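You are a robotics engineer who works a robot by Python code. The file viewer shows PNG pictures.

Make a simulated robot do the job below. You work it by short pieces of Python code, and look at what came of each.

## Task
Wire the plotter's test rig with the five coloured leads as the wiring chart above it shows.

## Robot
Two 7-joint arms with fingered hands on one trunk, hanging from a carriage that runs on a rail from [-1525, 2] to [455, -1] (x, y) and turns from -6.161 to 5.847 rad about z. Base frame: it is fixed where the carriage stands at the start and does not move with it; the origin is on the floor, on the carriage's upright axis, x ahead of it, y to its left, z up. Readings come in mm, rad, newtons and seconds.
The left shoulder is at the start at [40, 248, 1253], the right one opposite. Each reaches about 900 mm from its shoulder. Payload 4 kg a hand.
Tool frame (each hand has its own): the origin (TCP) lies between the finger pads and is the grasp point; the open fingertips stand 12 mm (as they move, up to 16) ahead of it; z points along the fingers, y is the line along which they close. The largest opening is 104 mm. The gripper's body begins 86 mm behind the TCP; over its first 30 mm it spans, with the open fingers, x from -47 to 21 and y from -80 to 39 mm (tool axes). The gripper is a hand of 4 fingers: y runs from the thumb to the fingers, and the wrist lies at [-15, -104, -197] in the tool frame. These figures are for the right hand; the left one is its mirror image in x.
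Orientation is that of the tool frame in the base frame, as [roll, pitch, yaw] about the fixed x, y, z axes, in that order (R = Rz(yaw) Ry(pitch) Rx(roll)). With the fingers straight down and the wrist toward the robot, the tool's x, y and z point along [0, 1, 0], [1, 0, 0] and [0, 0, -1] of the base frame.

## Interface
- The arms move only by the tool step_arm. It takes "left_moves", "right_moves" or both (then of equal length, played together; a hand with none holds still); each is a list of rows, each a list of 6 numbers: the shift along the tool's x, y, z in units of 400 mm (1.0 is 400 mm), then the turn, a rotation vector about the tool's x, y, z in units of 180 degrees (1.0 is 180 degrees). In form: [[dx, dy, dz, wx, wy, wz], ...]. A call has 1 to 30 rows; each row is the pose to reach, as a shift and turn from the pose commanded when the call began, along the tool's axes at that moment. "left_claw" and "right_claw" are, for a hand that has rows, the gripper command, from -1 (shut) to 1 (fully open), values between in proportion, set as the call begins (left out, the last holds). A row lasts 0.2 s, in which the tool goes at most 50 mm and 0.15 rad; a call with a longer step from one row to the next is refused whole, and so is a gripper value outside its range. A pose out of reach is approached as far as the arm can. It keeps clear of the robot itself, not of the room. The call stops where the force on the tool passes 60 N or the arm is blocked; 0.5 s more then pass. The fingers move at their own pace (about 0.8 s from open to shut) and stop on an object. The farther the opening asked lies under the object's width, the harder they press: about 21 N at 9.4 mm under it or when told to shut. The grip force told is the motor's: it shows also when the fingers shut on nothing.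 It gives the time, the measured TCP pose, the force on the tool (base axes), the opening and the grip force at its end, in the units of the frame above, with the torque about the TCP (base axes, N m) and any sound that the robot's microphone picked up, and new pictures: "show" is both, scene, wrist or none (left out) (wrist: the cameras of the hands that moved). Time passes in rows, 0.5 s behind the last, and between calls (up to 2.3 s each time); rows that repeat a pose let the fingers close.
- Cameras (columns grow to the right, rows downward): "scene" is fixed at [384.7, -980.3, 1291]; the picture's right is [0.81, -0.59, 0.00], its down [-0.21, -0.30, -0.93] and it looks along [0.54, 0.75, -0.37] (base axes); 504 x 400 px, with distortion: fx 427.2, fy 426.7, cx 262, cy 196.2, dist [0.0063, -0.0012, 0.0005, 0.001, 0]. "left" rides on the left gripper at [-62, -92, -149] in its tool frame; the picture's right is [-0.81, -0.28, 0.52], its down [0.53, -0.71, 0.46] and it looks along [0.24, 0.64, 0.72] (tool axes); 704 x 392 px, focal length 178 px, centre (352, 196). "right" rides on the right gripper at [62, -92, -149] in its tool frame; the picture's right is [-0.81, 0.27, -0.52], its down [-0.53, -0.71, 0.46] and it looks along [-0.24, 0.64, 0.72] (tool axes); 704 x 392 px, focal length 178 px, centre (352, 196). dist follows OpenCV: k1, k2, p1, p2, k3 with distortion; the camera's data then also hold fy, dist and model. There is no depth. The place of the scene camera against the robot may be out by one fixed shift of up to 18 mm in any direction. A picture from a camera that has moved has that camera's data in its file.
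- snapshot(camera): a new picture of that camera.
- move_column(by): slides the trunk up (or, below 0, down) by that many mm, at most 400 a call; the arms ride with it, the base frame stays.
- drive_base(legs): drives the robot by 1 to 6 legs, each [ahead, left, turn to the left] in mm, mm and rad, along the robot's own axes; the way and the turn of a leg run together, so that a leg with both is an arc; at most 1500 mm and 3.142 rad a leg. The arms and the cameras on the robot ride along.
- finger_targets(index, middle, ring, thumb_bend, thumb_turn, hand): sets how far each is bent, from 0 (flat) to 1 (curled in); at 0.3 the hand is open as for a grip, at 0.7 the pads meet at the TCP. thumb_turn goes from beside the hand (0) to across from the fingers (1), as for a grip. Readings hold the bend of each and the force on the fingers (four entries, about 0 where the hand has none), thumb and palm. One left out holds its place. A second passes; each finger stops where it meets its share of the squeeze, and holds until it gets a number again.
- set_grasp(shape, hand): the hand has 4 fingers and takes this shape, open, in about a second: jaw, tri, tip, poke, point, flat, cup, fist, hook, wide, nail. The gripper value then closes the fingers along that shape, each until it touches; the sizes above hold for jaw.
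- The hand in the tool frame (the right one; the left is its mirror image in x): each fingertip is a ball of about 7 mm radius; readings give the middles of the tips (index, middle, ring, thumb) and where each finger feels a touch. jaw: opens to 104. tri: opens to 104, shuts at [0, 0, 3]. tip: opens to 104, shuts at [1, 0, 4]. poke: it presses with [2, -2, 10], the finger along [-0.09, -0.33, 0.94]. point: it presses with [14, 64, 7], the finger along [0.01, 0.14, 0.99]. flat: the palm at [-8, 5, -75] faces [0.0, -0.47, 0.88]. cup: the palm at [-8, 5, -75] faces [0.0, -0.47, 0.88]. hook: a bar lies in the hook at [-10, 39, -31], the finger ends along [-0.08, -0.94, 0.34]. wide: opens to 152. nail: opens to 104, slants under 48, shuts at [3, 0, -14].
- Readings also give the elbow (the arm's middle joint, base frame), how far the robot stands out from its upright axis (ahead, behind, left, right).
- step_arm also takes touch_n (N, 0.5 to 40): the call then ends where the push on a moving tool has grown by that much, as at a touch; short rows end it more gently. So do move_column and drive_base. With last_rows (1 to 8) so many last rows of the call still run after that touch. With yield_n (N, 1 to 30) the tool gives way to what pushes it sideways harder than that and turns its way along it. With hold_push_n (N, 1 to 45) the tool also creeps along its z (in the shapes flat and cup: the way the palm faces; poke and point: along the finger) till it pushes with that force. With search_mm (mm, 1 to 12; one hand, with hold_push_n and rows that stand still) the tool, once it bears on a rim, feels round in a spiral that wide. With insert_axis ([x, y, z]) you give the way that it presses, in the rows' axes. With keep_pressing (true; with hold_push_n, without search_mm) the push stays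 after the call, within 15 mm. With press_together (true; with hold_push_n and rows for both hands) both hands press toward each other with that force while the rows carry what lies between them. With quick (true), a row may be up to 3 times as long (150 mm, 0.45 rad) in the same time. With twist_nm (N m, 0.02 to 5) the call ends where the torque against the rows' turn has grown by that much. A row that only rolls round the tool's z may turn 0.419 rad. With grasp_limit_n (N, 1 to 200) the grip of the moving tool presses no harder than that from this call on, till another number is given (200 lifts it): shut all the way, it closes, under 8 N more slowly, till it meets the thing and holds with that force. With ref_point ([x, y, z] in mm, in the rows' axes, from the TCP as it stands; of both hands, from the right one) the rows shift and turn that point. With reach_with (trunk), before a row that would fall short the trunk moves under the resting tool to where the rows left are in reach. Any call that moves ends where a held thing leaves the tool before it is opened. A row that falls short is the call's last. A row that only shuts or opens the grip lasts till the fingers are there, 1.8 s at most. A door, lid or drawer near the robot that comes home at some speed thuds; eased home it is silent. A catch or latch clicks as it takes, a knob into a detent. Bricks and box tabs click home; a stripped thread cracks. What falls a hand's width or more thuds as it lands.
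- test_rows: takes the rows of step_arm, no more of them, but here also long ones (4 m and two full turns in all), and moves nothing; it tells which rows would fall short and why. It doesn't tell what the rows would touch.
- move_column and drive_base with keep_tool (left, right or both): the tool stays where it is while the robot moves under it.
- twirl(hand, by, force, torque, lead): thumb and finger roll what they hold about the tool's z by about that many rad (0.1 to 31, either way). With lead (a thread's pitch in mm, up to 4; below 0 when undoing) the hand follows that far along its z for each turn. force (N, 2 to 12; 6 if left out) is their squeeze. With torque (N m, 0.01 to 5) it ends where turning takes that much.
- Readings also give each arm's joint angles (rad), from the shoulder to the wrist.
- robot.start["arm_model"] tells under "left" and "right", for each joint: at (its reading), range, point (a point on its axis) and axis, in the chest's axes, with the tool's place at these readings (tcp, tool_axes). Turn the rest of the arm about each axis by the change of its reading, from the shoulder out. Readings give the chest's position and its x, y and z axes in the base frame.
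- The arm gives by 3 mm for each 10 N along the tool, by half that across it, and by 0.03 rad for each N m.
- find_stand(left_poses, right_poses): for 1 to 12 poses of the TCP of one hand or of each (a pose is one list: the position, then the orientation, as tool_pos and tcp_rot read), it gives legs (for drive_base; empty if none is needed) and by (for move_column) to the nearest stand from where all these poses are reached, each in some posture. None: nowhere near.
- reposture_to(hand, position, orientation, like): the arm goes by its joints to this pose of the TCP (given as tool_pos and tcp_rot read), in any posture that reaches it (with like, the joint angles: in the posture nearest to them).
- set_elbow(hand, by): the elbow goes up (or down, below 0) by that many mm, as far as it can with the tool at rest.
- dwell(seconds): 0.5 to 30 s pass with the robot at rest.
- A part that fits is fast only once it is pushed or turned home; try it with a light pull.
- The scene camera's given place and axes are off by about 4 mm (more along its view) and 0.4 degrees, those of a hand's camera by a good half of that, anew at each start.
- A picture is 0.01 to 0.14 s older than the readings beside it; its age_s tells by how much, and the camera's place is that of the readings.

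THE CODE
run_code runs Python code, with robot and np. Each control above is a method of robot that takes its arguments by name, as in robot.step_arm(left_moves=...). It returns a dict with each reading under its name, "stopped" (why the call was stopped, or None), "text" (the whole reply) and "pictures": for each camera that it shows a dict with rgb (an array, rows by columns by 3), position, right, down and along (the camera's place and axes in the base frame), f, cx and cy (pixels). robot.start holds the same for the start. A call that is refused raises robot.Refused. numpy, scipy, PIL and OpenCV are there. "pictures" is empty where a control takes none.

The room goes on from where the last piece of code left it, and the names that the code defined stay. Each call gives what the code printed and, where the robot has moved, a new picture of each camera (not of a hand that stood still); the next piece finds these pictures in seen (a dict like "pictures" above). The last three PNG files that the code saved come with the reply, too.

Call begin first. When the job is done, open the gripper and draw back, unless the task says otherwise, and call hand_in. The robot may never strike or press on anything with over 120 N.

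Request:
begin()

```text
The code runs in /workdir/runs/start0.
time_s: 0.0
left_tool_pos: [566.3, 56.5, 1077.8]
left_tcp_rot: [-3.141, -0.001, 1.57]
left_force: [-0.7, 0.4, 0.1]
left_wrist_torque: [-0.02, -0.02, 0.0]
left_grip_width: 103.5
left_grip_force: 0.0
left_shape: jaw
left_bend: [0.3, 0.3, 0.3, 0.3, 0.97]
left_finger forces: [0.0, 0.0, 0.0, 0.0, 0.0, 0.0]
left_fingertips: [[-6.1, 57.3, 2.8], [10.8, 59.3, 3.6], [28.5, 60.1, -0.4], [0.0, -59.0, 2.4]]
left_joint angles: [0.752, 0.072, -0.546, 1.845, 0.122, -1.897, 0.578]
left_elbow: [281.3, 255.9, 1034.8]
right_tool_pos: [476.2, -415.8, 1016.9]
right_tcp_rot: [-3.141, -0.001, 1.572]
right_force: [0.3, 0.1, -0.6]
right_wrist_torque: [0.03, -0.01, 0.03]
right_grip_width: 103.7
right_grip_force: 0.0
right_shape: jaw
right_bend: [0.3, 0.3, 0.3, 0.3, 0.97]
right_finger forces: [0.1, 0.0, 0.1, 0.0, 0.1, 0.1]
right_fingertips: [[6.3, 58.3, 2.4], [-11.2, 59.2, 4.5], [-28.1, 59.0, -0.3], [0.1, -59.9, 1.9]]
right_joint angles: [-0.157, 1.166, 0.25, 2.135, 0.993, -1.255, 0.445]
right_elbow: [51.1, -549.2, 1128.8]
trunk travel left (down, up): [-375.0, 388.0]
robot x, y, heading: [1.3, 2.4, -0.003]
stands out: [642.0, 94.0, 324.0, 628.0]
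chest position: [0.3, -0.9, 1252.8]
chest axes: [[1.0, 0.0, 0.0], [0.0, 1.0, 0.0], [0.0, 0.0, 1.0]]
at 0 s; pictures: scene, right, left
```

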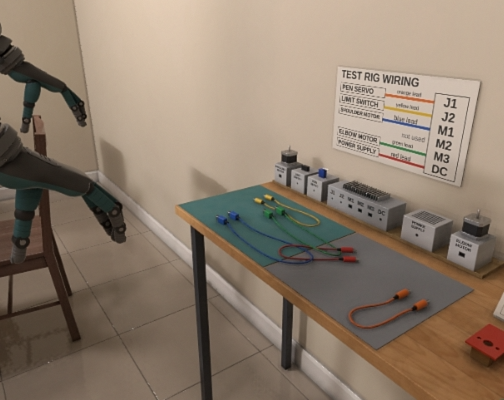

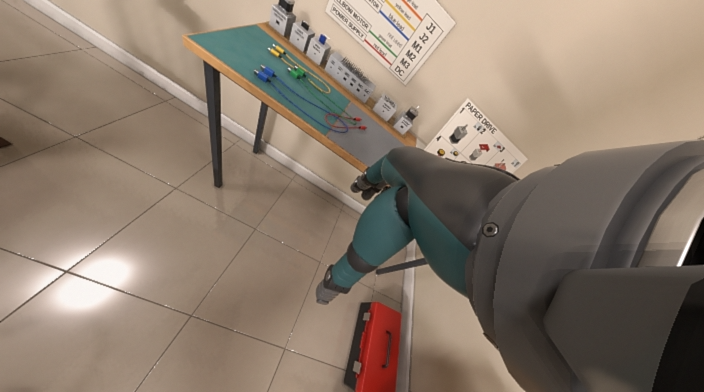

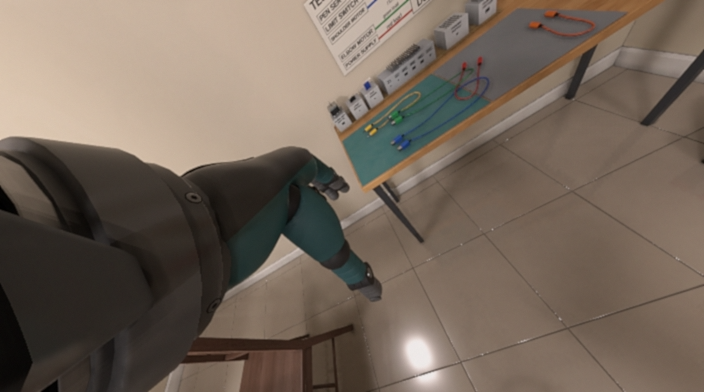

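```python
import json
from PIL import Image
s=robot.start
print(s.keys())
for k,v in s['pictures'].items():
    print(k,{a:b for a,b in v.items() if a!='rgb'})
print(s['arm_model'])
im=Image.fromarray(s['pictures']['scene']['rgb'])
im.crop((170,50,504,370)).resize((1336,1280),Image.LANCZOS).save('a.png')
print([m for m in dir(robot) if not m.startswith('_')])
```

```text
dict_keys(['stopped', 'text', 'time_s', 'left_tool_pos', 'left_tcp_rot', 'left_force', 'left_wrist_torque', 'left_grip_width', 'left_grip_force', 'left_shape', 'left_bend', 'left_finger forces', 'left_fingertips', 'left_joint angles', 'left_elbow', 'right_tool_pos', 'right_tcp_rot', 'right_force', 'right_wrist_torque', 'right_grip_width', 'right_grip_force', 'right_shape', 'right_bend', 'right_finger forces', 'right_fingertips', 'right_joint angles', 'right_elbow', 'trunk travel left (down, up)', 'robot x, y, heading', 'stands out', 'chest position', 'chest axes', 'pictures', 'arm_model'])
scene {'position': array([ 384.7, -980.3, 1291. ]), 'right': array([ 0.811 , -0.5851,  0.    ]), 'down': array([-0.2143, -0.2971, -0.9305]), 'along': array([ 0.5444,  0.7546, -0.3663]), 'f': 427.2, 'cx': 262.0, 'cy': 196.2, 'fy': 426.7, 'dist': array([ 0.0063, -0.0012,  0.0005,  0.001 ,  0.    ]), 'model': 'radial', 'age_s': 0.019}
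right {'position': array([ 385.1, -355.1, 1165.9]), 'right': array([ 0.2759, -0.8102,  0.5171]), 'down': array([-0.7126, -0.5334, -0.4557]), 'along': array([ 0.6451, -0.2428, -0.7245]), 'f': 178.4, 'cx': 352.0, 'cy': 196.0, 'age_s': 0.038}
left {'position': array([ 473.8,   -5. , 1224.7]), 'right': array([-0.2748, -0.81  , -0.518 ]), 'down': array([-0.7144,  0.5326, -0.4538]), 'along': array([ 0.6435,  0.2453, -0.7251]), 'f': 178.4, 'cx': 352.0, 'cy': 196.0, 'age_s': 0.024}
{'left': {'at': [0.75189, 0.07156, -0.54594, 1.84499, 0.12252, -1.89665, 0.5784], 'range': [[-1.15192, 2.96706], [-0.40143, 2.56563], [-2.56563, 2.56563], [0.03491, 2.51327], [-2.86234, 2.86234], [-2.00713, 2.00713], [-3.00197, 3.00197]], 'point': [[40.0, 176.5, 0.0], [40.0, 248.3, 0.0], [106.3, 255.2, -70.9], [281.0, 255.6, -219.3], [356.2, 195.1, -153.7], [461.6, 71.3, 21.5], [494.7, 71.3, -22.4]], 'axis': [[0.0, -1.0, 0.0], [0.7304, 0.0, 0.683], [-0.6812, -0.0715, 0.7286], [-0.3375, -0.8525, -0.3992], [-0.4409, 0.5179, -0.7331], [-0.4366, -0.8374, -0.329], [-0.6018, 0.0, 0.7986]], 'slides': [False, False, False, False, False, False, False], 'tcp': [566.0, 56.3, -175.7], 'tool_axes': [[0.0, 1.0, 0.0], [1.0, 0.0, 0.0], [0.0, 0.0, -1.0]]}, 'right': {'at': [-0.1576, 1.16588, 0.24906, 2.13506, 0.99239, -1.25542, 0.44436], 'range': [[-1.15192, 2.96706], [-0.40143, 2.56563], [-2.56563, 2.56563], [0.03491, 2.51327], [-2.86234, 2.86234], [-2.00713, 2.00713], [-3.00197, 3.00197]], 'point': [[40.0, -176.5, 0.0], [40.0, -248.3, 0.0], [34.0, -337.7, -37.8], [50.5, -549.5, -124.0], [163.3, -528.9, -102.7], [371.7, -431.0, -38.5], [404.8, -431.0, -82.5]], 'axis': [[0.0, -1.0, 0.0], [-0.9876, 0.0, 0.1569], [-0.0618, -0.9192, -0.389], [-0.1036, -0.3817, 0.9185], [0.8719, 0.4096, 0.2686], [0.3442, -0.9025, 0.259], [0.6017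, 0.0002, -0.7987]], 'slides': [False, False, False, False, False, False, False], 'tcp': [476.1, -416.0, -235.8], 'tool_axes': [[-0.0009, 1.0, -0.0004], [1.0, 0.0009, -0.0002], [-0.0002, -0.0004, -1.0]]}}
['Refused', 'start']
at 0 s; pictures: a.png
```

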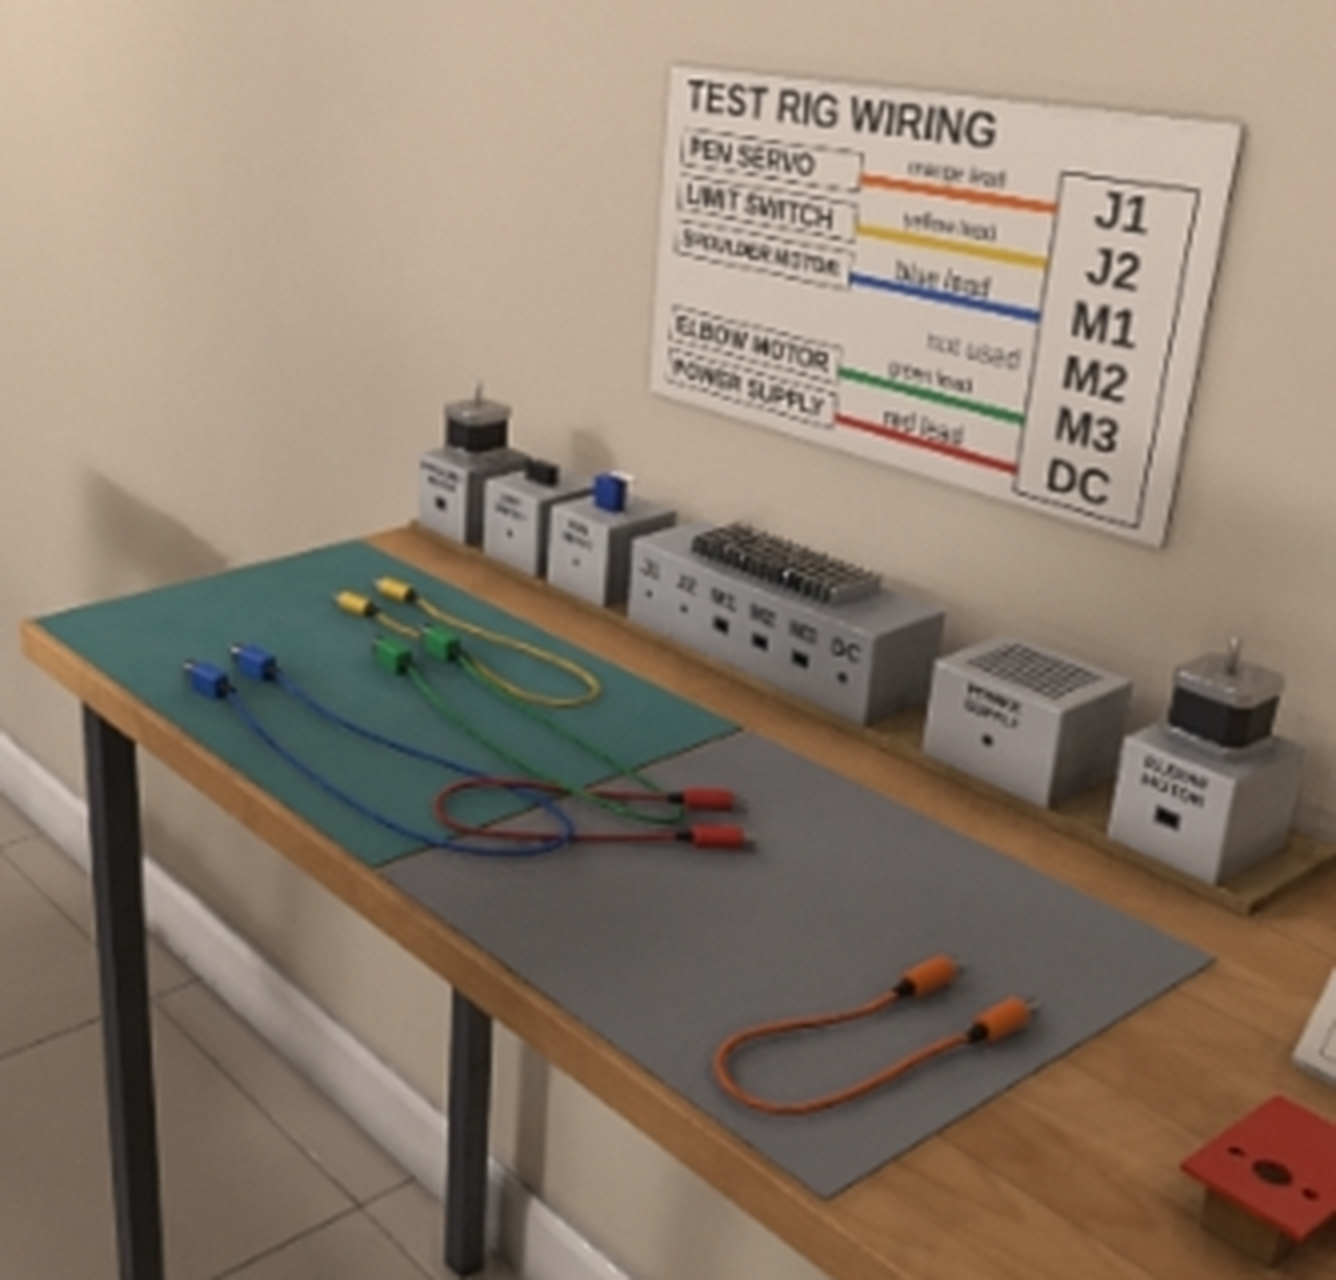

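```python
import cv2, pickle
from scipy.spatial.transform import Rotation as Rot
from scipy.optimize import least_squares
np.set_printoptions(precision=3,suppress=True,linewidth=160)
def ray(c,u,v):
    if 'dist' in c:
        K=np.array([[c['f'],0,c['cx']],[0,c['fy'],c['cy']],[0,0,1]])
        x,y=cv2.undistortPoints(np.array([[[u,v]]],float),K,np.array(c['dist']))[0,0]
    else: x,y=(u-c['cx'])/c['f'],(v-c['cy'])/c['f']
    d=x*np.array(c['right'])+y*np.array(c['down'])+np.array(c['along'])
    return np.array(c['position'],float),d/np.linalg.norm(d)
def proj(c,P):
    P=np.atleast_2d(np.array(P,float))-c['position']
    X=np.stack([P@c['right'],P@c['down'],P@c['along']],1)
    if 'dist' in c:
        K=np.array([[c['f'],0,c['cx']],[0,c['fy'],c['cy']],[0,0,1]])
        o=cv2.projectPoints(X,np.zeros(3),np.zeros(3),K,np.array(c['dist']))[0][:,0]
    else: o=np.stack([c['cx']+c['f']*X[:,0]/X[:,2],c['cy']+c['f']*X[:,1]/X[:,2]],1)
    return o[0] if len(o)==1 else o
def tri(obs):
    A=np.zeros((3,3));b=np.zeros(3)
    for c,u,v in obs:
        o,d=ray(c,u,v);M=np.eye(3)-np.outer(d,d);A+=M;b+=M@o
    P=np.linalg.solve(A,b)
    return P,[np.round(proj(c,P)-[u,v],1) for c,u,v in obs]
def onplane(c,u,v,val,ax=2):
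    o,d=ray(c,u,v);return o+d*(val-o[ax])/d[ax]
from PIL import ImageDraw
def crop(c,box,sc,name,grid=20,pts=None,gamma=1.0):
    rgb=c['rgb'] if isinstance(c,dict) else c
    if gamma!=1.0: rgb=(255*(rgb/255.)**gamma).astype(np.uint8)
    x0,y0,x1,y1=[int(b) for b in box]
    im=Image.fromarray(rgb).crop((x0,y0,x1,y1)).resize((int((x1-x0)*sc),int((y1-y0)*sc)),Image.BICUBIC)
    d=ImageDraw.Draw(im)
    if grid:
        for x in range((x0//grid+1)*grid,x1,grid):
            X=(x-x0+.5)*sc; d.line([(X,0),(X,8)],fill=(255,255,0)); d.text((X+2,8),str(x),fill=(255,255,0))
        for y in range((y0//grid+1)*grid,y1,grid):
            Y=(y-y0+.5)*sc; d.line([(0,Y),(8,Y)],fill=(255,255,0)); d.text((10,Y-5),str(y),fill=(255,255,0))
    if pts is not None:
        for p in np.atleast_2d(pts):
            X=(p[0]-x0+.5)*sc;Y=(p[1]-y0+.5)*sc
            d.line([(X-4,Y),(X+4,Y)],fill=(255,0,255));d.line([(X,Y-4),(X,Y+4)],fill=(255,0,255))
    if name: im.save(name)
    return im
P0=s['pictures']
crop(P0['right'],(170,0,470,200),5,'a.png')
crop(P0['left'],(310,0,660,200),4,'b.png')
```

```text
at 0 s; pictures: a.png, b.png
```

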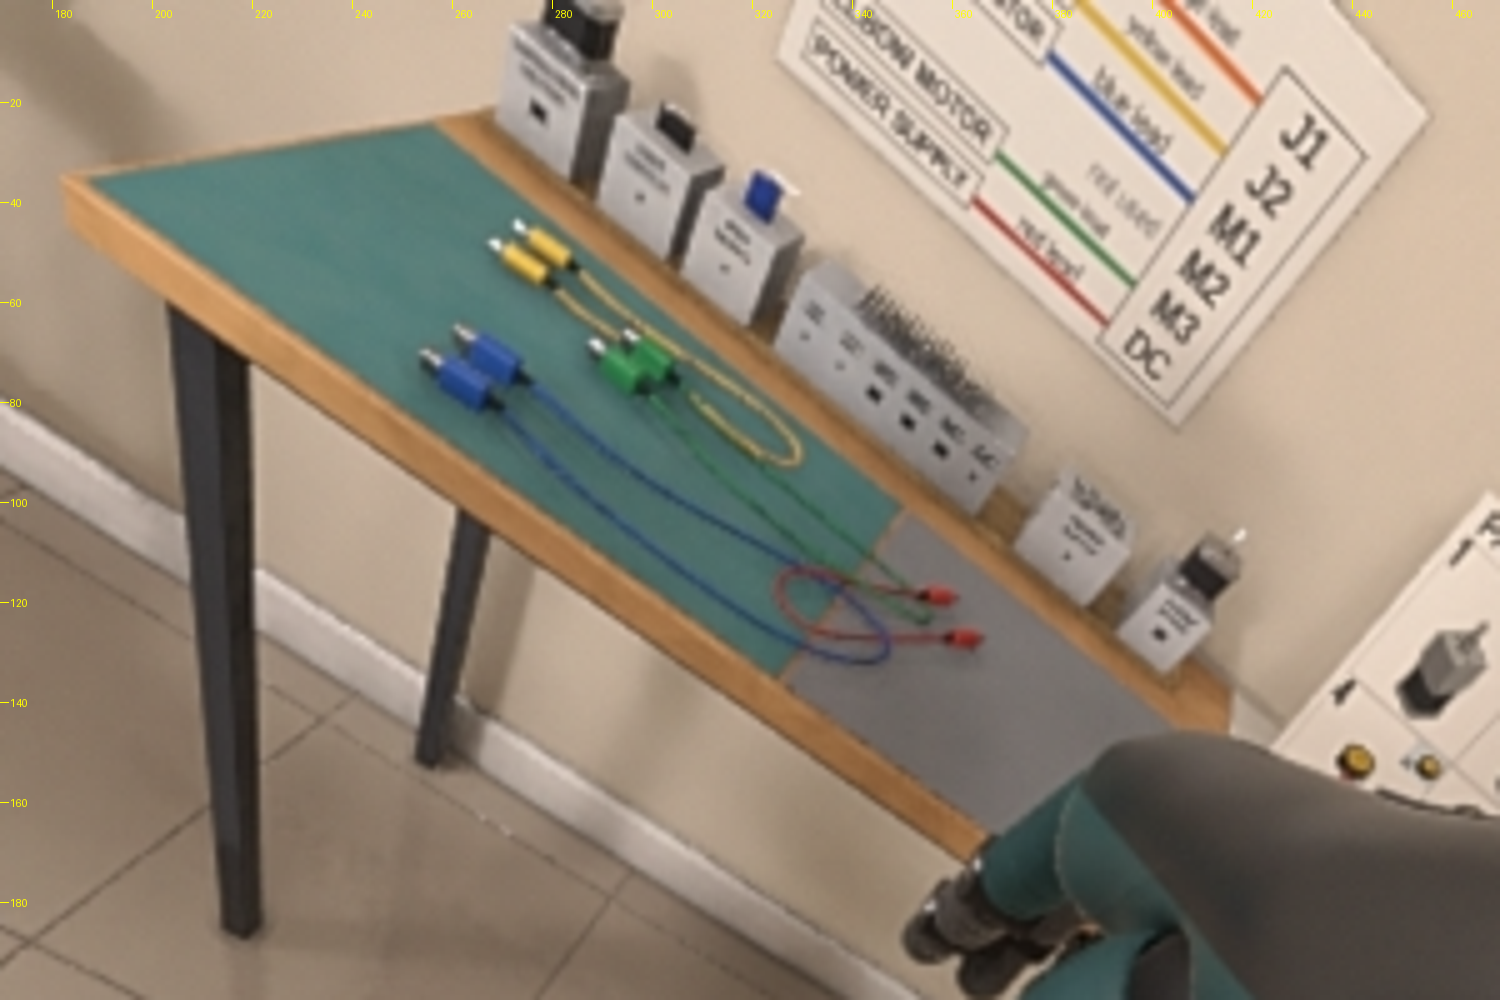

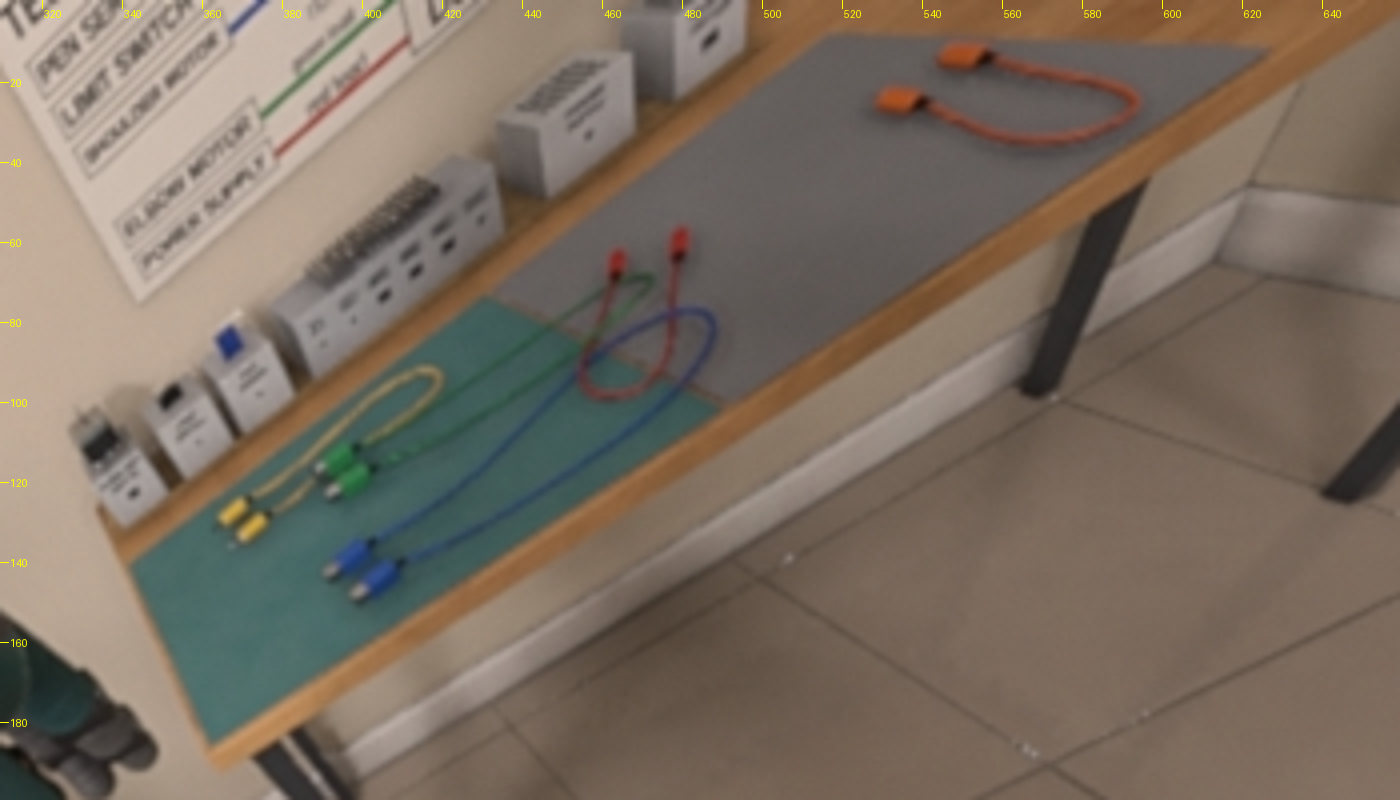

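```python
S=lambda x,y:(P0['scene'],170+x/4-.5,50+y/4-.5)
Rr=lambda x,y:(P0['right'],170+x/5-.5,y/5-.5)
L=lambda x,y:(P0['left'],310+x/4-.5,y/4-.5)
F={'matFL':[S(35,621),Rr(88,179),L(211,742)],
'matBL':[S(362,540),Rr(433,125),L(131,567)],
'matBM':[S(743,729),Rr(901,508),L(486,296)],
'matFM':[S(375,865),Rr(778,677),L(722,409)],
'greyBR':[S(1214,960),L(829,33)],
'greyFR':[S(829,1196),L(1272,48)],
'SH':[S(441,503),Rr(539,111),L(134,493)],
'LS':[S(509,533),Rr(640,197),L(199,441)],
'PS':[S(576,562),Rr(725,268),L(258,403)],
'J1':[S(649,593),Rr(805,336),L(323,344)],
'J2':[S(684,608),Rr(840,365),L(354,319)],
'M1':[S(721,624),Rr(875,394),L(384,296)],
'M2':[S(760,641),Rr(907,422),L(416,271)],
'M3':[S(800,659),Rr(941,450),L(448,245)],
'DC':[S(842,678),Rr(973,476),L(482,218)],
'PW':[S(987,740),Rr(1067,556),L(589,134)],
'EL':[S(1167,819),Rr(1160,634),L(710,40)],
'y1':[S(394,589),Rr(548,245),L(233,512)],
'y2':[S(354,603),Rr(525,264),L(251,527)],
'g1':[S(439,643),Rr(650,356),L(339,460)],
'g2':[S(393,655),Rr(621,370),L(352,479)],
'b1':[S(254,663),Rr(493,353),L(350,556)],
'b2':[S(208,680),Rr(463,381),L(378,579)],
'r1':[S(707,798),Rr(938,595),L(617,264)],
'r2':[S(718,837),Rr(963,638),L(680,243)],
'o1':[S(930,975),L(900,101)],
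'o2':[S(1003,1017),L(962,57)],
}
G={}
for k,o in F.items():
    G[k],e=tri(o);print(k,G[k].round(0),e)
```

```text
matFL [855.  90. 811.] [array([-0.7,  1. ]), array([ 1.2, -1.3]), array([-0.1,  0.4])]
matBL [1144.   93.  806.] [array([-1.7,  2.3]), array([1.4, 0.1]), array([-1.3, -0.9])]
matBM [1149. -321.  801.] [array([-1.7,  1.8]), array([1. , 0.3]), array([-1.3, -0.7])]
matFM [ 861. -321.  804.] [array([-1. ,  1.3]), array([ 0.3, -0.2]), array([-0.7, -0.7])]
greyBR [1153. -635.  799.] [array([-0.8,  1.7]), array([-0.4, -1.2])]
greyFR [ 864. -635.  799.] [array([-1. ,  1.5]), array([-0.6, -1.1])]
SH [1192.   48.  842.] [array([-1.2,  2. ]), array([ 1.1, -0.2]), array([-1. , -0.7])]
LS [1193.  -36.  842.] [array([-1.2,  1.9]), array([ 1.1, -0.1]), array([-1. , -0.5])]
PS [1199. -107.  836.] [array([-1.3,  2.5]), array([0.2, 0.3]), array([-1.3, -1.9])]
J1 [1198. -184.  839.] [array([-1.3,  2. ]), array([0.9, 0.1]), array([-1.1, -0.8])]
J2 [1197. -219.  840.] [array([-1.4,  1.9]), array([1. , 0.2]), array([-1.1, -0.7])]
M1 [1198. -252.  839.] [array([-1.3,  1.9]), array([0.7, 0.2]), array([-1.1, -0.9])]
M2 [1199. -286.  838.] [array([-1.5,  1.9]), array([0.9, 0.4]), array([-1.3, -0.8])]
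M3 [1199. -321.  838.] [array([-1.4,  1.7]), array([0.7, 0.3]), array([-1.1, -0.8])]
DC [1199. -355.  838.] [array([-1.4,  1.4]), array([0.7, 0.6]), array([-1.2, -0.7])]
PW [1201. -460.  836.] [array([-1.5,  1.6]), array([0.7, 0.6]), array([-1.4, -0.8])]
EL [1205. -571.  834.] [array([-1.6,  1.4]), array([0.4, 0.8]), array([-1.4, -1.1])]
y1 [1092.  -25.  816.] [array([-1.2,  1.6]), array([ 1. , -0.1]), array([-0.8, -0.5])]
y2 [1052.  -30.  816.] [array([-0.9,  1.5]), array([ 0.9, -0.6]), array([-0.5, -0.3])]
g1 [1056. -125.  817.] [array([-1.3,  1.5]), array([1. , 0.1]), array([-1. , -0.6])]
g2 [1020. -121.  816.] [array([-1. ,  1.4]), array([ 1. , -0.4]), array([-0.6, -0.2])]
b1 [936. -79. 819.] [array([-0.8,  0.8]), array([ 0.8, -0.2]), array([-0.5, -0.1])]
b2 [897. -84. 817.] [array([-0.8,  1.1]), array([ 0.6, -0.7]), array([-0.3, -0.2])]
r1 [1054. -382.  811.] [array([-1.3,  1.3]), array([0.6, 0.4]), array([-1.2, -0.6])]
r2 [1028. -415.  809.] [array([-1.3,  1.2]), array([0.6, 0.4]), array([-1.2, -0.5])]
o1 [1015. -568.  807.] [array([-1.1,  2. ]), array([-0.6, -1.5])]
o2 [1015. -609.  807.] [array([-1.1,  2.1]), array([-0.6, -1.5])]
at 0 s; pictures: none, as the robot has not moved
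```

```python
print('chart',tri([S(1163,547),Rr(1178,428)]),tri([S(1243,124),Rr(1432,117)]),tri([S(650,392),Rr(776,62),L(139,302)]))
print('chair leg',onplane(P0['scene'],75,340,0),onplane(P0['scene'],70,294,0),onplane(P0['left'],352,327,0))
o,d=ray(P0['scene'],38,118)
for t in (1200,1400,1600,1800): print(o+t*d)
AM=s['arm_model']
def fk(h,q,chest=None,axes=None,allp=False):
    m=AM[h];R=np.eye(3);t=np.zeros(3);pts=[];axs=[]
    for i in range(7):
        p=np.array(m['point'][i]);a=np.array(m['axis'][i]);a=a/np.linalg.norm(a)
        pts.append(R@p+t);axs.append(R@a)
        Ri=Rot.from_rotvec(a*(q[i]-m['at'][i])).as_matrix()
        t=t+R@(p-Ri@p);R=R@Ri
    T=R@np.array(m['tcp'])+t;RT=R@np.array(m['tool_axes']).T
    pts=np.array(pts);axs=np.array(axs)
    if chest is not None:
        C=np.array(axes).T
        T=C@T+chest;RT=C@RT;pts=pts@C.T+chest;axs=axs@C.T
    return (T,RT,pts,axs) if allp else (T,RT)
def chestof(X,hd,z):
    c,s_=np.cos(hd),np.sin(hd)
    return np.array([X,0,z]),np.array([[c,s_,0],[-s_,c,0],[0,0,1]])
def ik(h,p,R,ch,q0,n=150,mar=0.05):
    lim=np.array(AM[h]['range']);q=np.array(q0,float)
    for it in range(n):
        T,RT,pts,axs=fk(h,q,*ch,allp=True)
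        e=np.r_[(p-T)/300,Rot.from_matrix(R@RT.T).as_rotvec()]
        if np.linalg.norm(e)<1e-3: break
        J=np.vstack([np.cross(axs,T-pts).T/300,axs.T])
        dq=J.T@np.linalg.solve(J@J.T+1e-3*np.eye(6),e)
        mid=lim.mean(1);rg=(lim[:,1]-lim[:,0])/2
        g=-((q-mid)/rg)**5*0.3
        if it<n*0.7: dq+=(np.eye(7)-np.linalg.pinv(J)@J)@g
        dq*=min(1,0.3/np.abs(dq).max())
        q=np.clip(q+dq,lim[:,0]+mar,lim[:,1]-mar)
    return q,np.linalg.norm(e),pts
last=dict(s)
def upd(r):
    global last
    last={**last,**{k:v for k,v in r.items()}}
    return r
def pose(h,r=None):
    r=r or last
    return np.array(r[h+'_tool_pos'],float),Rot.from_euler('xyz',r[h+'_tcp_rot']).as_matrix()
def rpy(R): return Rot.from_matrix(R).as_euler('xyz').tolist()
for h in ('left','right'): print(fk(h,s[h+'_joint angles'],np.array(s['chest position']),s['chest axes']))
```

```text
chart (array([1331.703, -477.866,  935.791]), [array([-0.1,  0.9]), array([ 0.3, -0.5])]) (array([1332.935, -479.285, 1180.928]), [array([-0. ,  1.5]), array([ 0.7, -1.1])]) (array([1310.987,  -61.191,  939.1  ]), [array([-1.2,  2.3]), array([ 1.5, -0.2]), array([-1.2, -0.5])])
chair leg [608.002 750.207   0.   ] [ 676.571 1135.795    0.   ] [611.406 731.433   0.   ]
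[ 550.912  190.262 1085.675]
[ 578.614  385.356 1051.454]
[ 606.317  580.449 1017.234]
[634.019 775.543 983.013]
(array([ 566.365,   55.739, 1077.077]), array([[-0.   ,  1.   ,  0.   ],
       [ 1.   ,  0.   ,  0.001],
       [ 0.001,  0.   , -1.   ]]))
(array([ 476.72 , -416.931, 1017.689]), array([[-0.   ,  1.   ,  0.001],
       [ 1.   ,  0.   ,  0.   ],
       [ 0.   ,  0.001, -1.   ]]))
at 0 s; pictures: none, as the robot has not moved
```

```python
def brief(r=None,hs=('left','right')):
    r=r or last
    print('t',r['time_s'],'stopped:',r.get('stopped'))
    for h in hs:
        print(' ',h,np.array(r[h+'_tool_pos']),np.array(r[h+'_tcp_rot']),'F',r[h+'_force'],'T',r[h+'_wrist_torque'],'w',r[h+'_grip_width'],'gf',r[h+'_grip_force'])
        print('     q',r[h+'_joint angles'],'elb',r[h+'_elbow'],'ff',r[h+'_finger forces'])
    for l in r['text'].split('\n'):
        if 'sound' in l.lower() or 'heard' in l.lower(): print('  !!',l)
def rows_to(h,targets,smm=40,srad=0.12,base=None):
    p0,R0=base or pose(h);rows=[];pp,Rp=p0,R0
    for p,R in targets:
        p=np.array(p,float)
        rv=Rot.from_matrix(Rp.T@R).as_rotvec()
        n=max(1,int(np.ceil(max(np.linalg.norm(p-pp)/smm,np.linalg.norm(rv)/srad))))
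        for i in range(1,n+1):
            pi=pp+(p-pp)*i/n;Ri=Rp@Rot.from_rotvec(rv*i/n).as_matrix()
            rows.append(np.r_[R0.T@(pi-p0)/400,Rot.from_matrix(R0.T@Ri).as_rotvec()/np.pi].tolist())
        pp,Rp=p,R
    return rows
def go(h,p,R=None,smm=40,srad=0.12,claw=None,via=(),**kw):
    if R is None: R=pose(h)[1]
    rows=rows_to(h,list(via)+[(p,R)],smm,srad)
    assert len(rows)<=30,len(rows)
    a={h+'_moves':rows}
    if claw is not None: a[h+'_claw']=claw
    return upd(robot.step_arm(**a,**kw))
def test(h,p,R=None,via=()):
    if R is None: R=pose(h)[1]
    r=robot.test_rows(**{h+'_moves':rows_to(h,list(via)+[(p,R)],50,0.15)})
    print(r['text'] if isinstance(r,dict) else r)
def snap(c):
    r=robot.snapshot(camera=c);return r['pictures'][c]
r=upd(robot.drive_base(legs=[[440,0,0]]))
print(r['text'])
```

```text
time_s: 2.9
left_tool_pos: [995.8, 57.5, 1077.5]
left_tcp_rot: [3.141, -0.001, 1.575]
left_force: [0.3, 0.1, -0.5]
left_wrist_torque: [0.02, 0.01, 0.01]
left_grip_width: 103.5
left_grip_force: 0.0
left_shape: jaw
left_bend: [0.3, 0.3, 0.3, 0.3, 0.97]
left_finger forces: [0.1, 0.0, 0.1, 0.0, 0.1, 0.0]
left_fingertips: [[-6.1, 57.3, 2.8], [10.8, 59.3, 3.6], [28.5, 60.1, -0.4], [0.0, -59.0, 2.4]]
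left_joint angles: [0.752, 0.072, -0.546, 1.845, 0.122, -1.897, 0.578]
left_elbow: [710.5, 254.7, 1034.7]
right_tool_pos: [908.5, -415.4, 1017.6]
right_tcp_rot: [-3.141, 0.0, 1.576]
right_force: [0.4, 0.0, 0.0]
right_wrist_torque: [0.0, 0.02, 0.0]
right_grip_width: 103.6
right_grip_force: 0.1
right_shape: jaw
right_bend: [0.3, 0.3, 0.3, 0.3, 0.97]
right_finger forces: [0.0, 0.1, 0.0, 0.0, 0.1, 0.0]
right_fingertips: [[6.3, 58.3, 2.4], [-11.2, 59.2, 4.5], [-28.1, 59.0, -0.3], [0.1, -59.9, 1.9]]
right_joint angles: [-0.157, 1.166, 0.25, 2.135, 0.993, -1.255, 0.445]
right_elbow: [481.1, -551.0, 1129.4]
trunk travel left (down, up): [-375.0, 388.0]
robot x, y, heading: [430.8, 1.4, 0.007]
stands out: [642.0, 94.0, 324.0, 628.0]
chest position: [430.5, -0.9, 1252.5]
chest axes: [[1.0, 0.0045, 0.0003], [-0.0045, 1.0, -0.0001], [-0.0003, 0.0001, 1.0]]
at 3 s; pictures: scene, right, left
```

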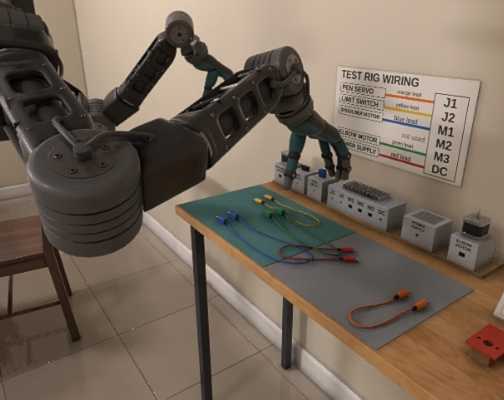

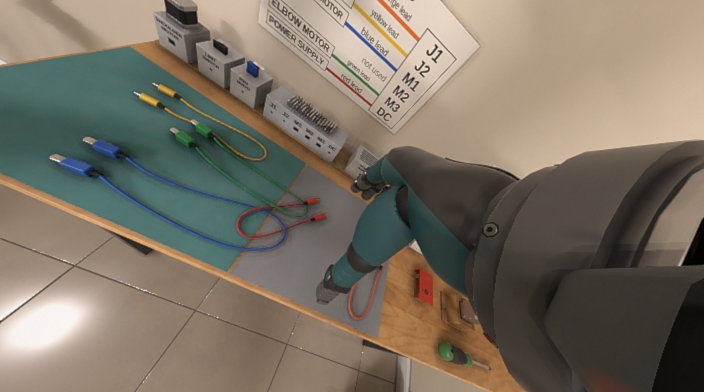

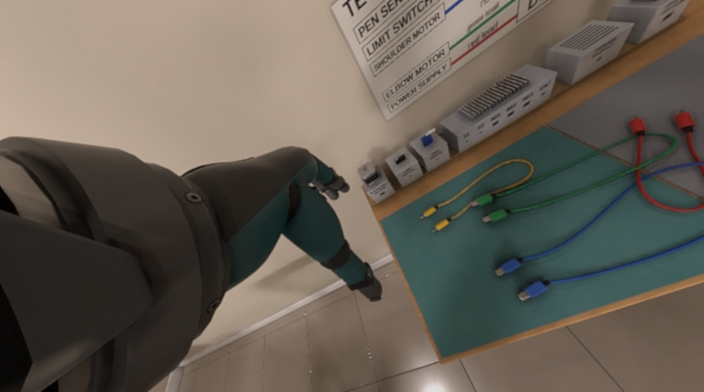

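```python
P1={k:v for k,v in seen.items()}
crop(P1['right'],(40,70,340,260),5,'a.png')
crop(P1['left'],(410,100,704,310),5,'b.png')
crop(P1['right'],(140,0,400,180),6,'c.png')
```

```text
at 3 s; pictures: a.png, b.png, c.png
```

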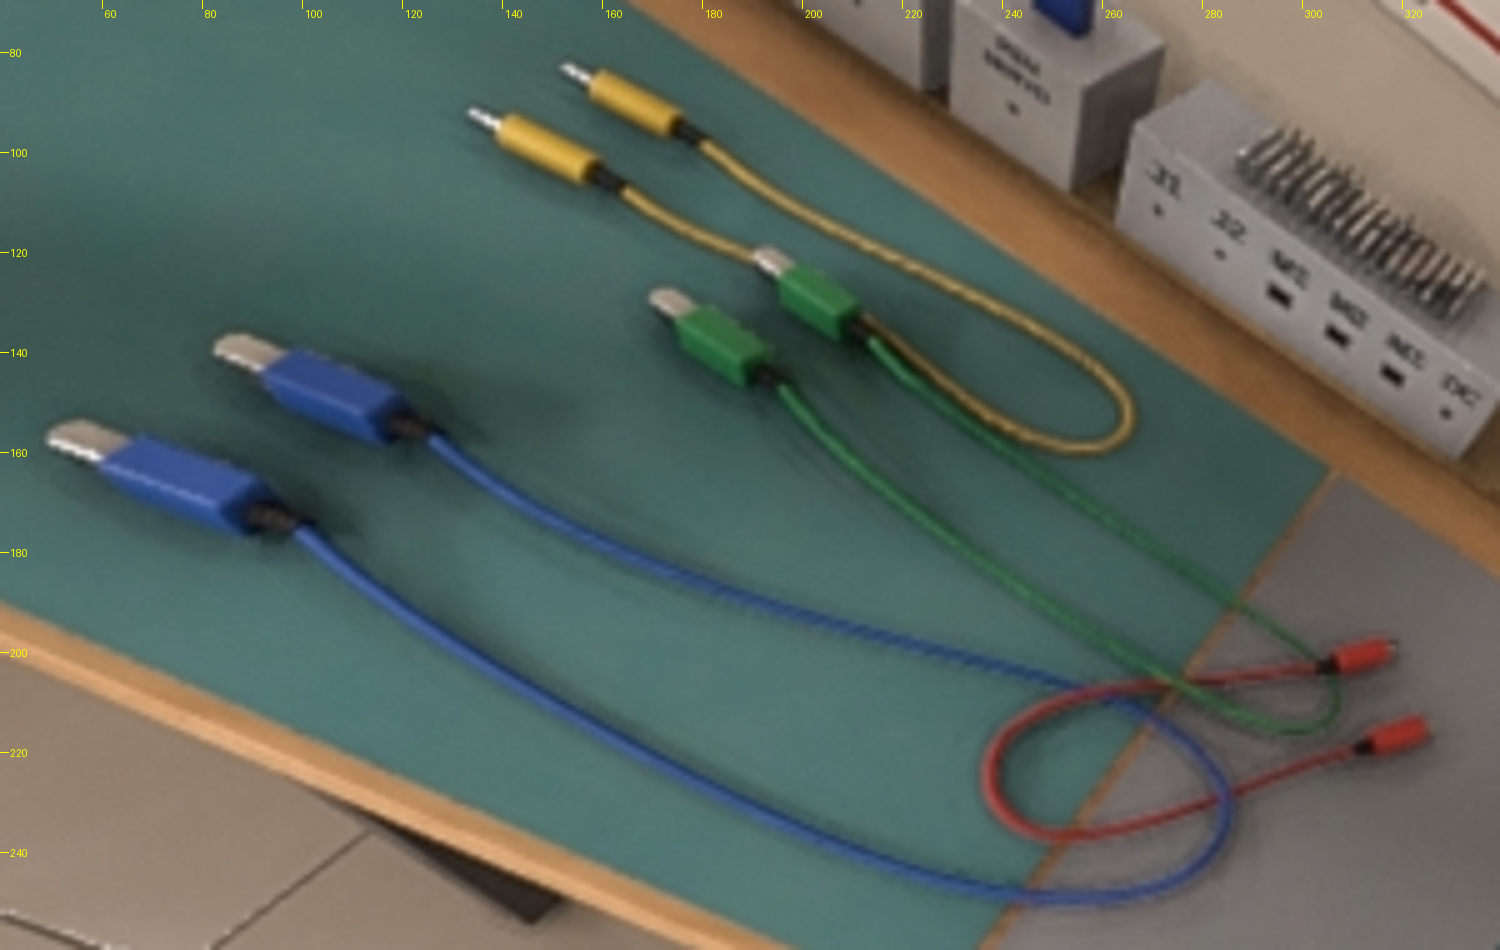

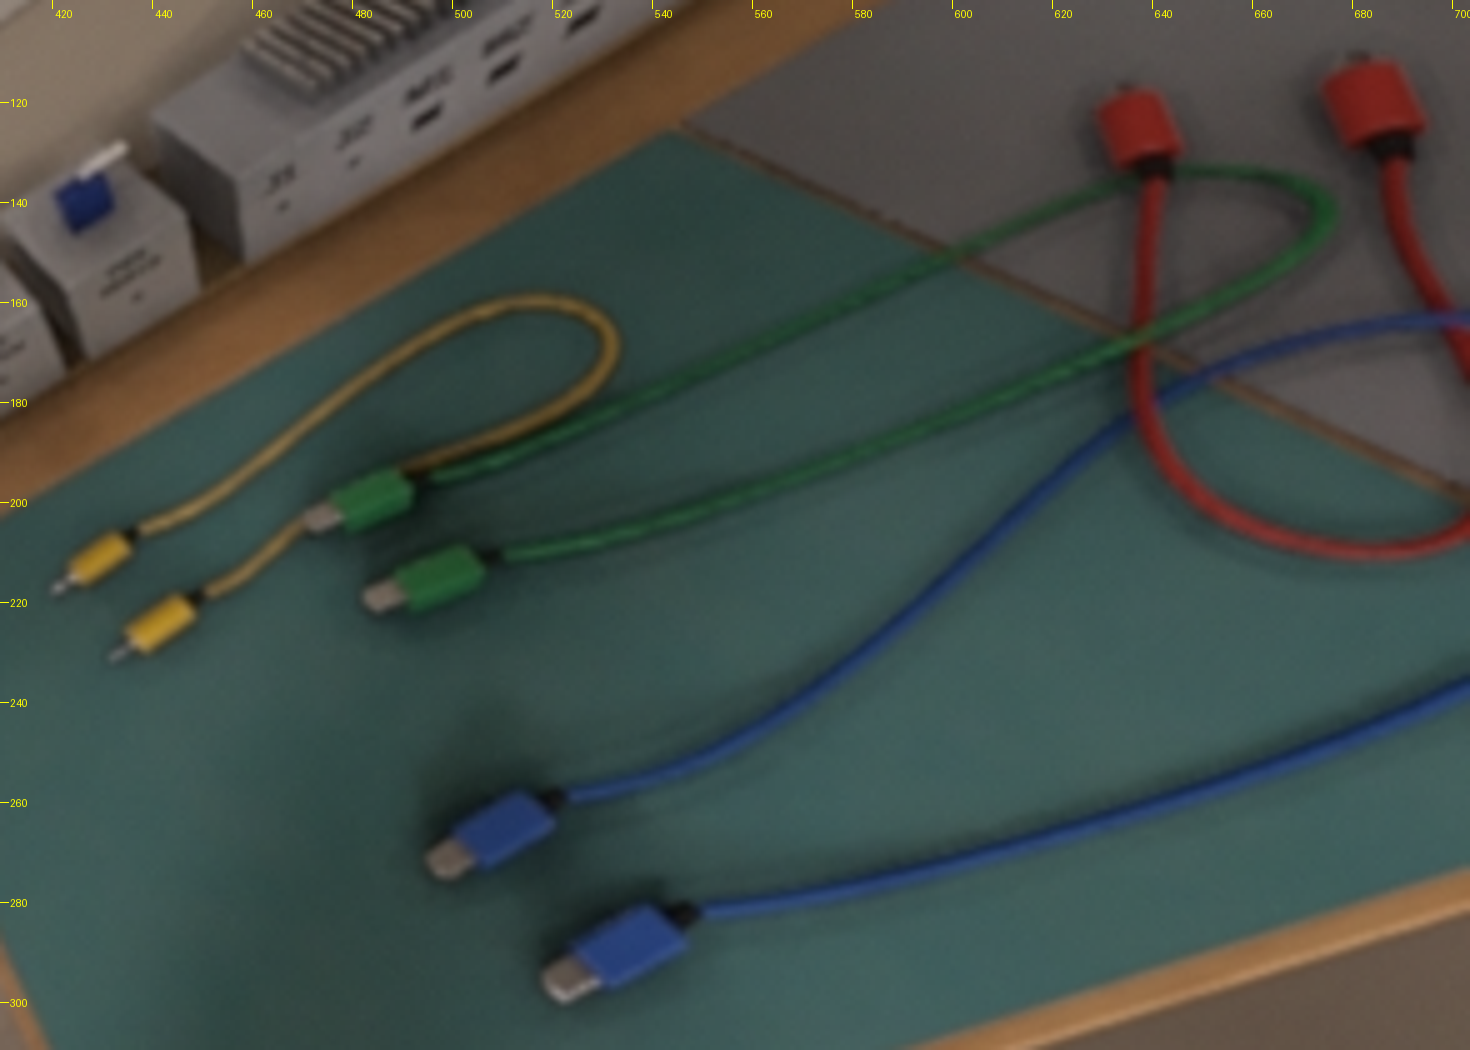

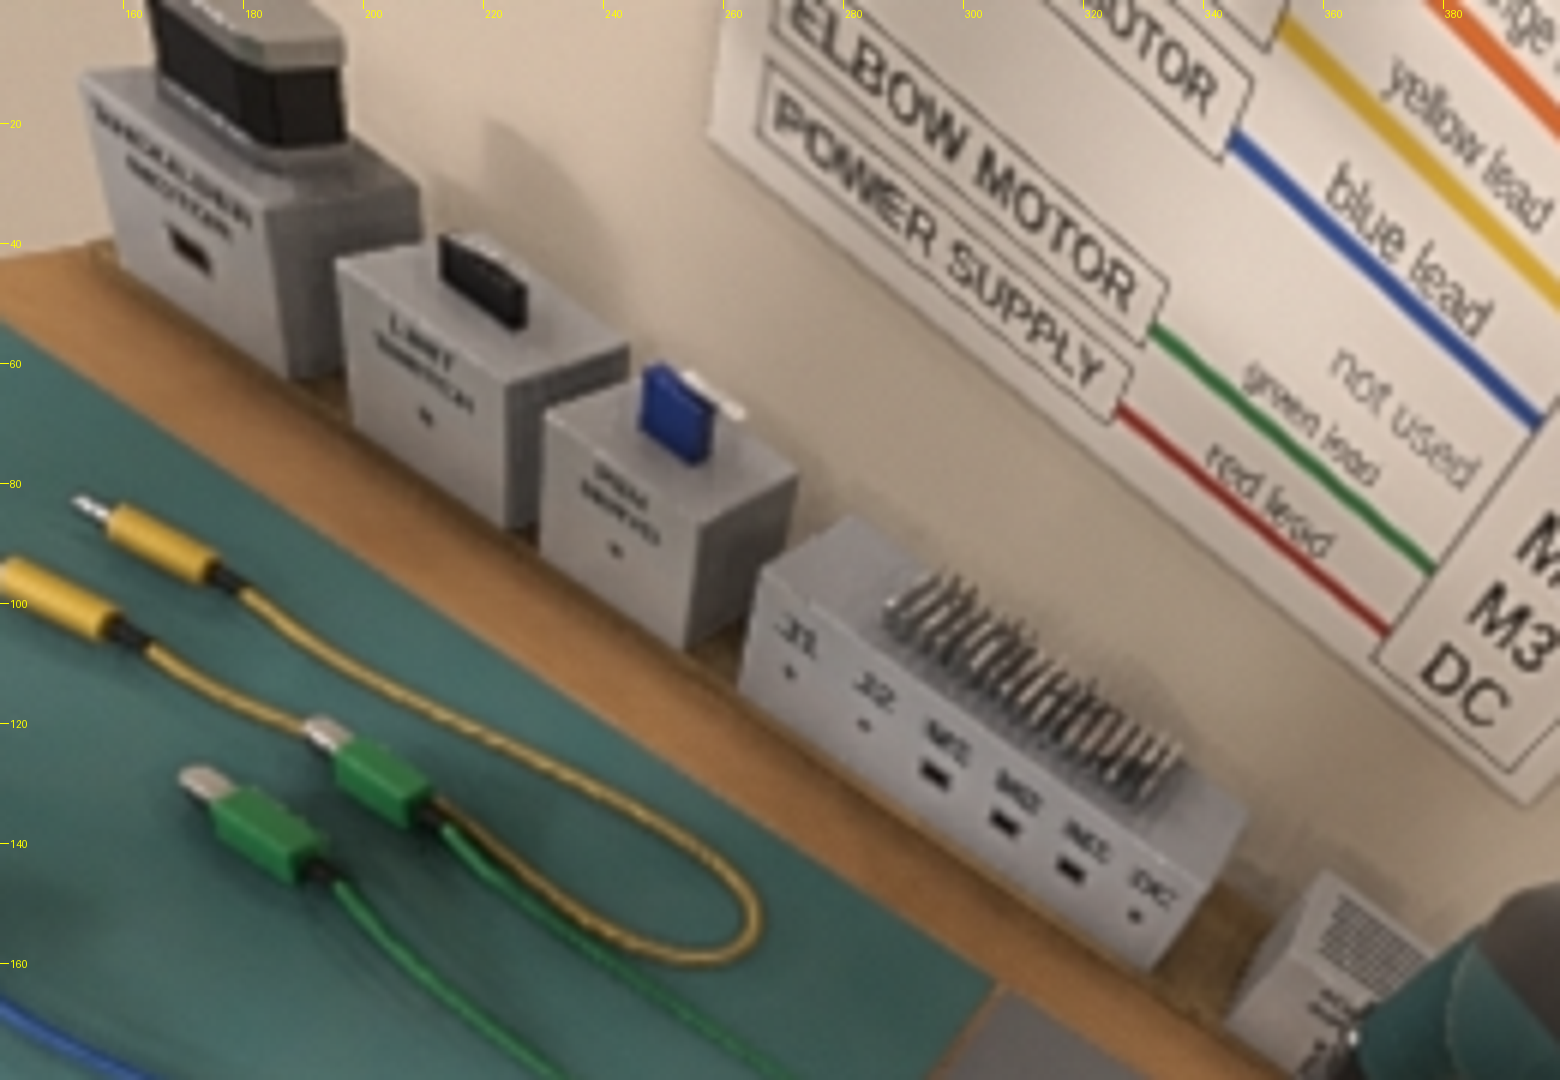

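```python
def claw(h,v,n=2,**kw):
    return upd(robot.step_arm(**{h+'_moves':[[0]*6]*n,h+'_claw':v},**kw))
def cv(w): return float(np.clip(w/104*2-1,-1,1))
ims=[]
for sh in ('tri','tip','nail'):
    upd(robot.set_grasp(shape=sh,hand='right'))
    for w in (40,25,12):
        r=claw('right',cv(w),5)
        print(sh,w,r['right_grip_width'],r['right_fingertips'],r['right_bend'])
    ims.append(np.array(crop(snap('scene'),(250,60,390,200),4,None,grid=0)))
    ims.append(np.array(crop(snap('right'),(290,130,430,270),4,None,grid=0)))
Image.fromarray(np.vstack([np.hstack(ims[0::2]),np.hstack(ims[1::2])])).save('a.png')
```

```text
tri 40 40.0 [[9.5, 27.7, 4.0], [-8.8, 27.3, 3.8], [-24.3, -6.6, -56.1], [-0.4, -27.9, 2.9]] [0.54, 0.55, 0.95, 0.55, 1.0]
tri 25 25.3 [[8.3, 19.9, 4.3], [-9.3, 19.6, 3.9], [-24.5, -6.9, -54.7], [-0.6, -20.3, 2.9]] [0.6, 0.6, 0.95, 0.61, 1.0]
tri 12 13.9 [[7.7, 13.0, 4.1], [-9.3, 12.8, 3.4], [-24.5, -6.9, -54.7], [0.1, -13.6, 3.3]] [0.66, 0.65, 0.95, 0.65, 1.0]
tip 40 40.0 [[-0.4, 27.2, 3.9], [-9.0, -4.5, -47.1], [-24.5, -6.9, -54.7], [0.0, -27.6, 3.2]] [0.54, 0.93, 0.95, 0.55, 1.0]
tip 25 24.1 [[-0.3, 18.1, 4.9], [-9.0, -4.5, -47.1], [-24.5, -6.9, -54.7], [0.7, -20.7, 2.9]] [0.59, 0.93, 0.95, 0.6, 1.0]
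tip 12 9.8 [[0.6, 13.0, 3.3], [-9.0, -4.5, -47.1], [-24.5, -6.9, -54.7], [-0.1, -13.7, 3.3]] [0.65, 0.93, 0.95, 0.67, 1.0]
nail 40 41.1 [[1.5, 28.3, -13.7], [-9.0, -4.5, -47.1], [-24.5, -6.9, -54.7], [1.0, -27.6, -14.9]] [0.64, 0.93, 0.95, 0.43, 1.0]
nail 25 24.6 [[2.7, 20.2, -12.6], [-9.0, -4.5, -47.1], [-24.5, -6.9, -54.7], [2.9, -21.0, -14.4]] [0.71, 0.93, 0.95, 0.5, 1.0]
nail 12 12.5 [[3.0, 13.2, -13.7], [-8.3, -4.6, -46.8], [-25.0, -7.1, -55.7], [3.1, -13.7, -15.3]] [0.73, 0.93, 0.95, 0.5, 1.0]
at 23 s; pictures: scene, right, a.png
```

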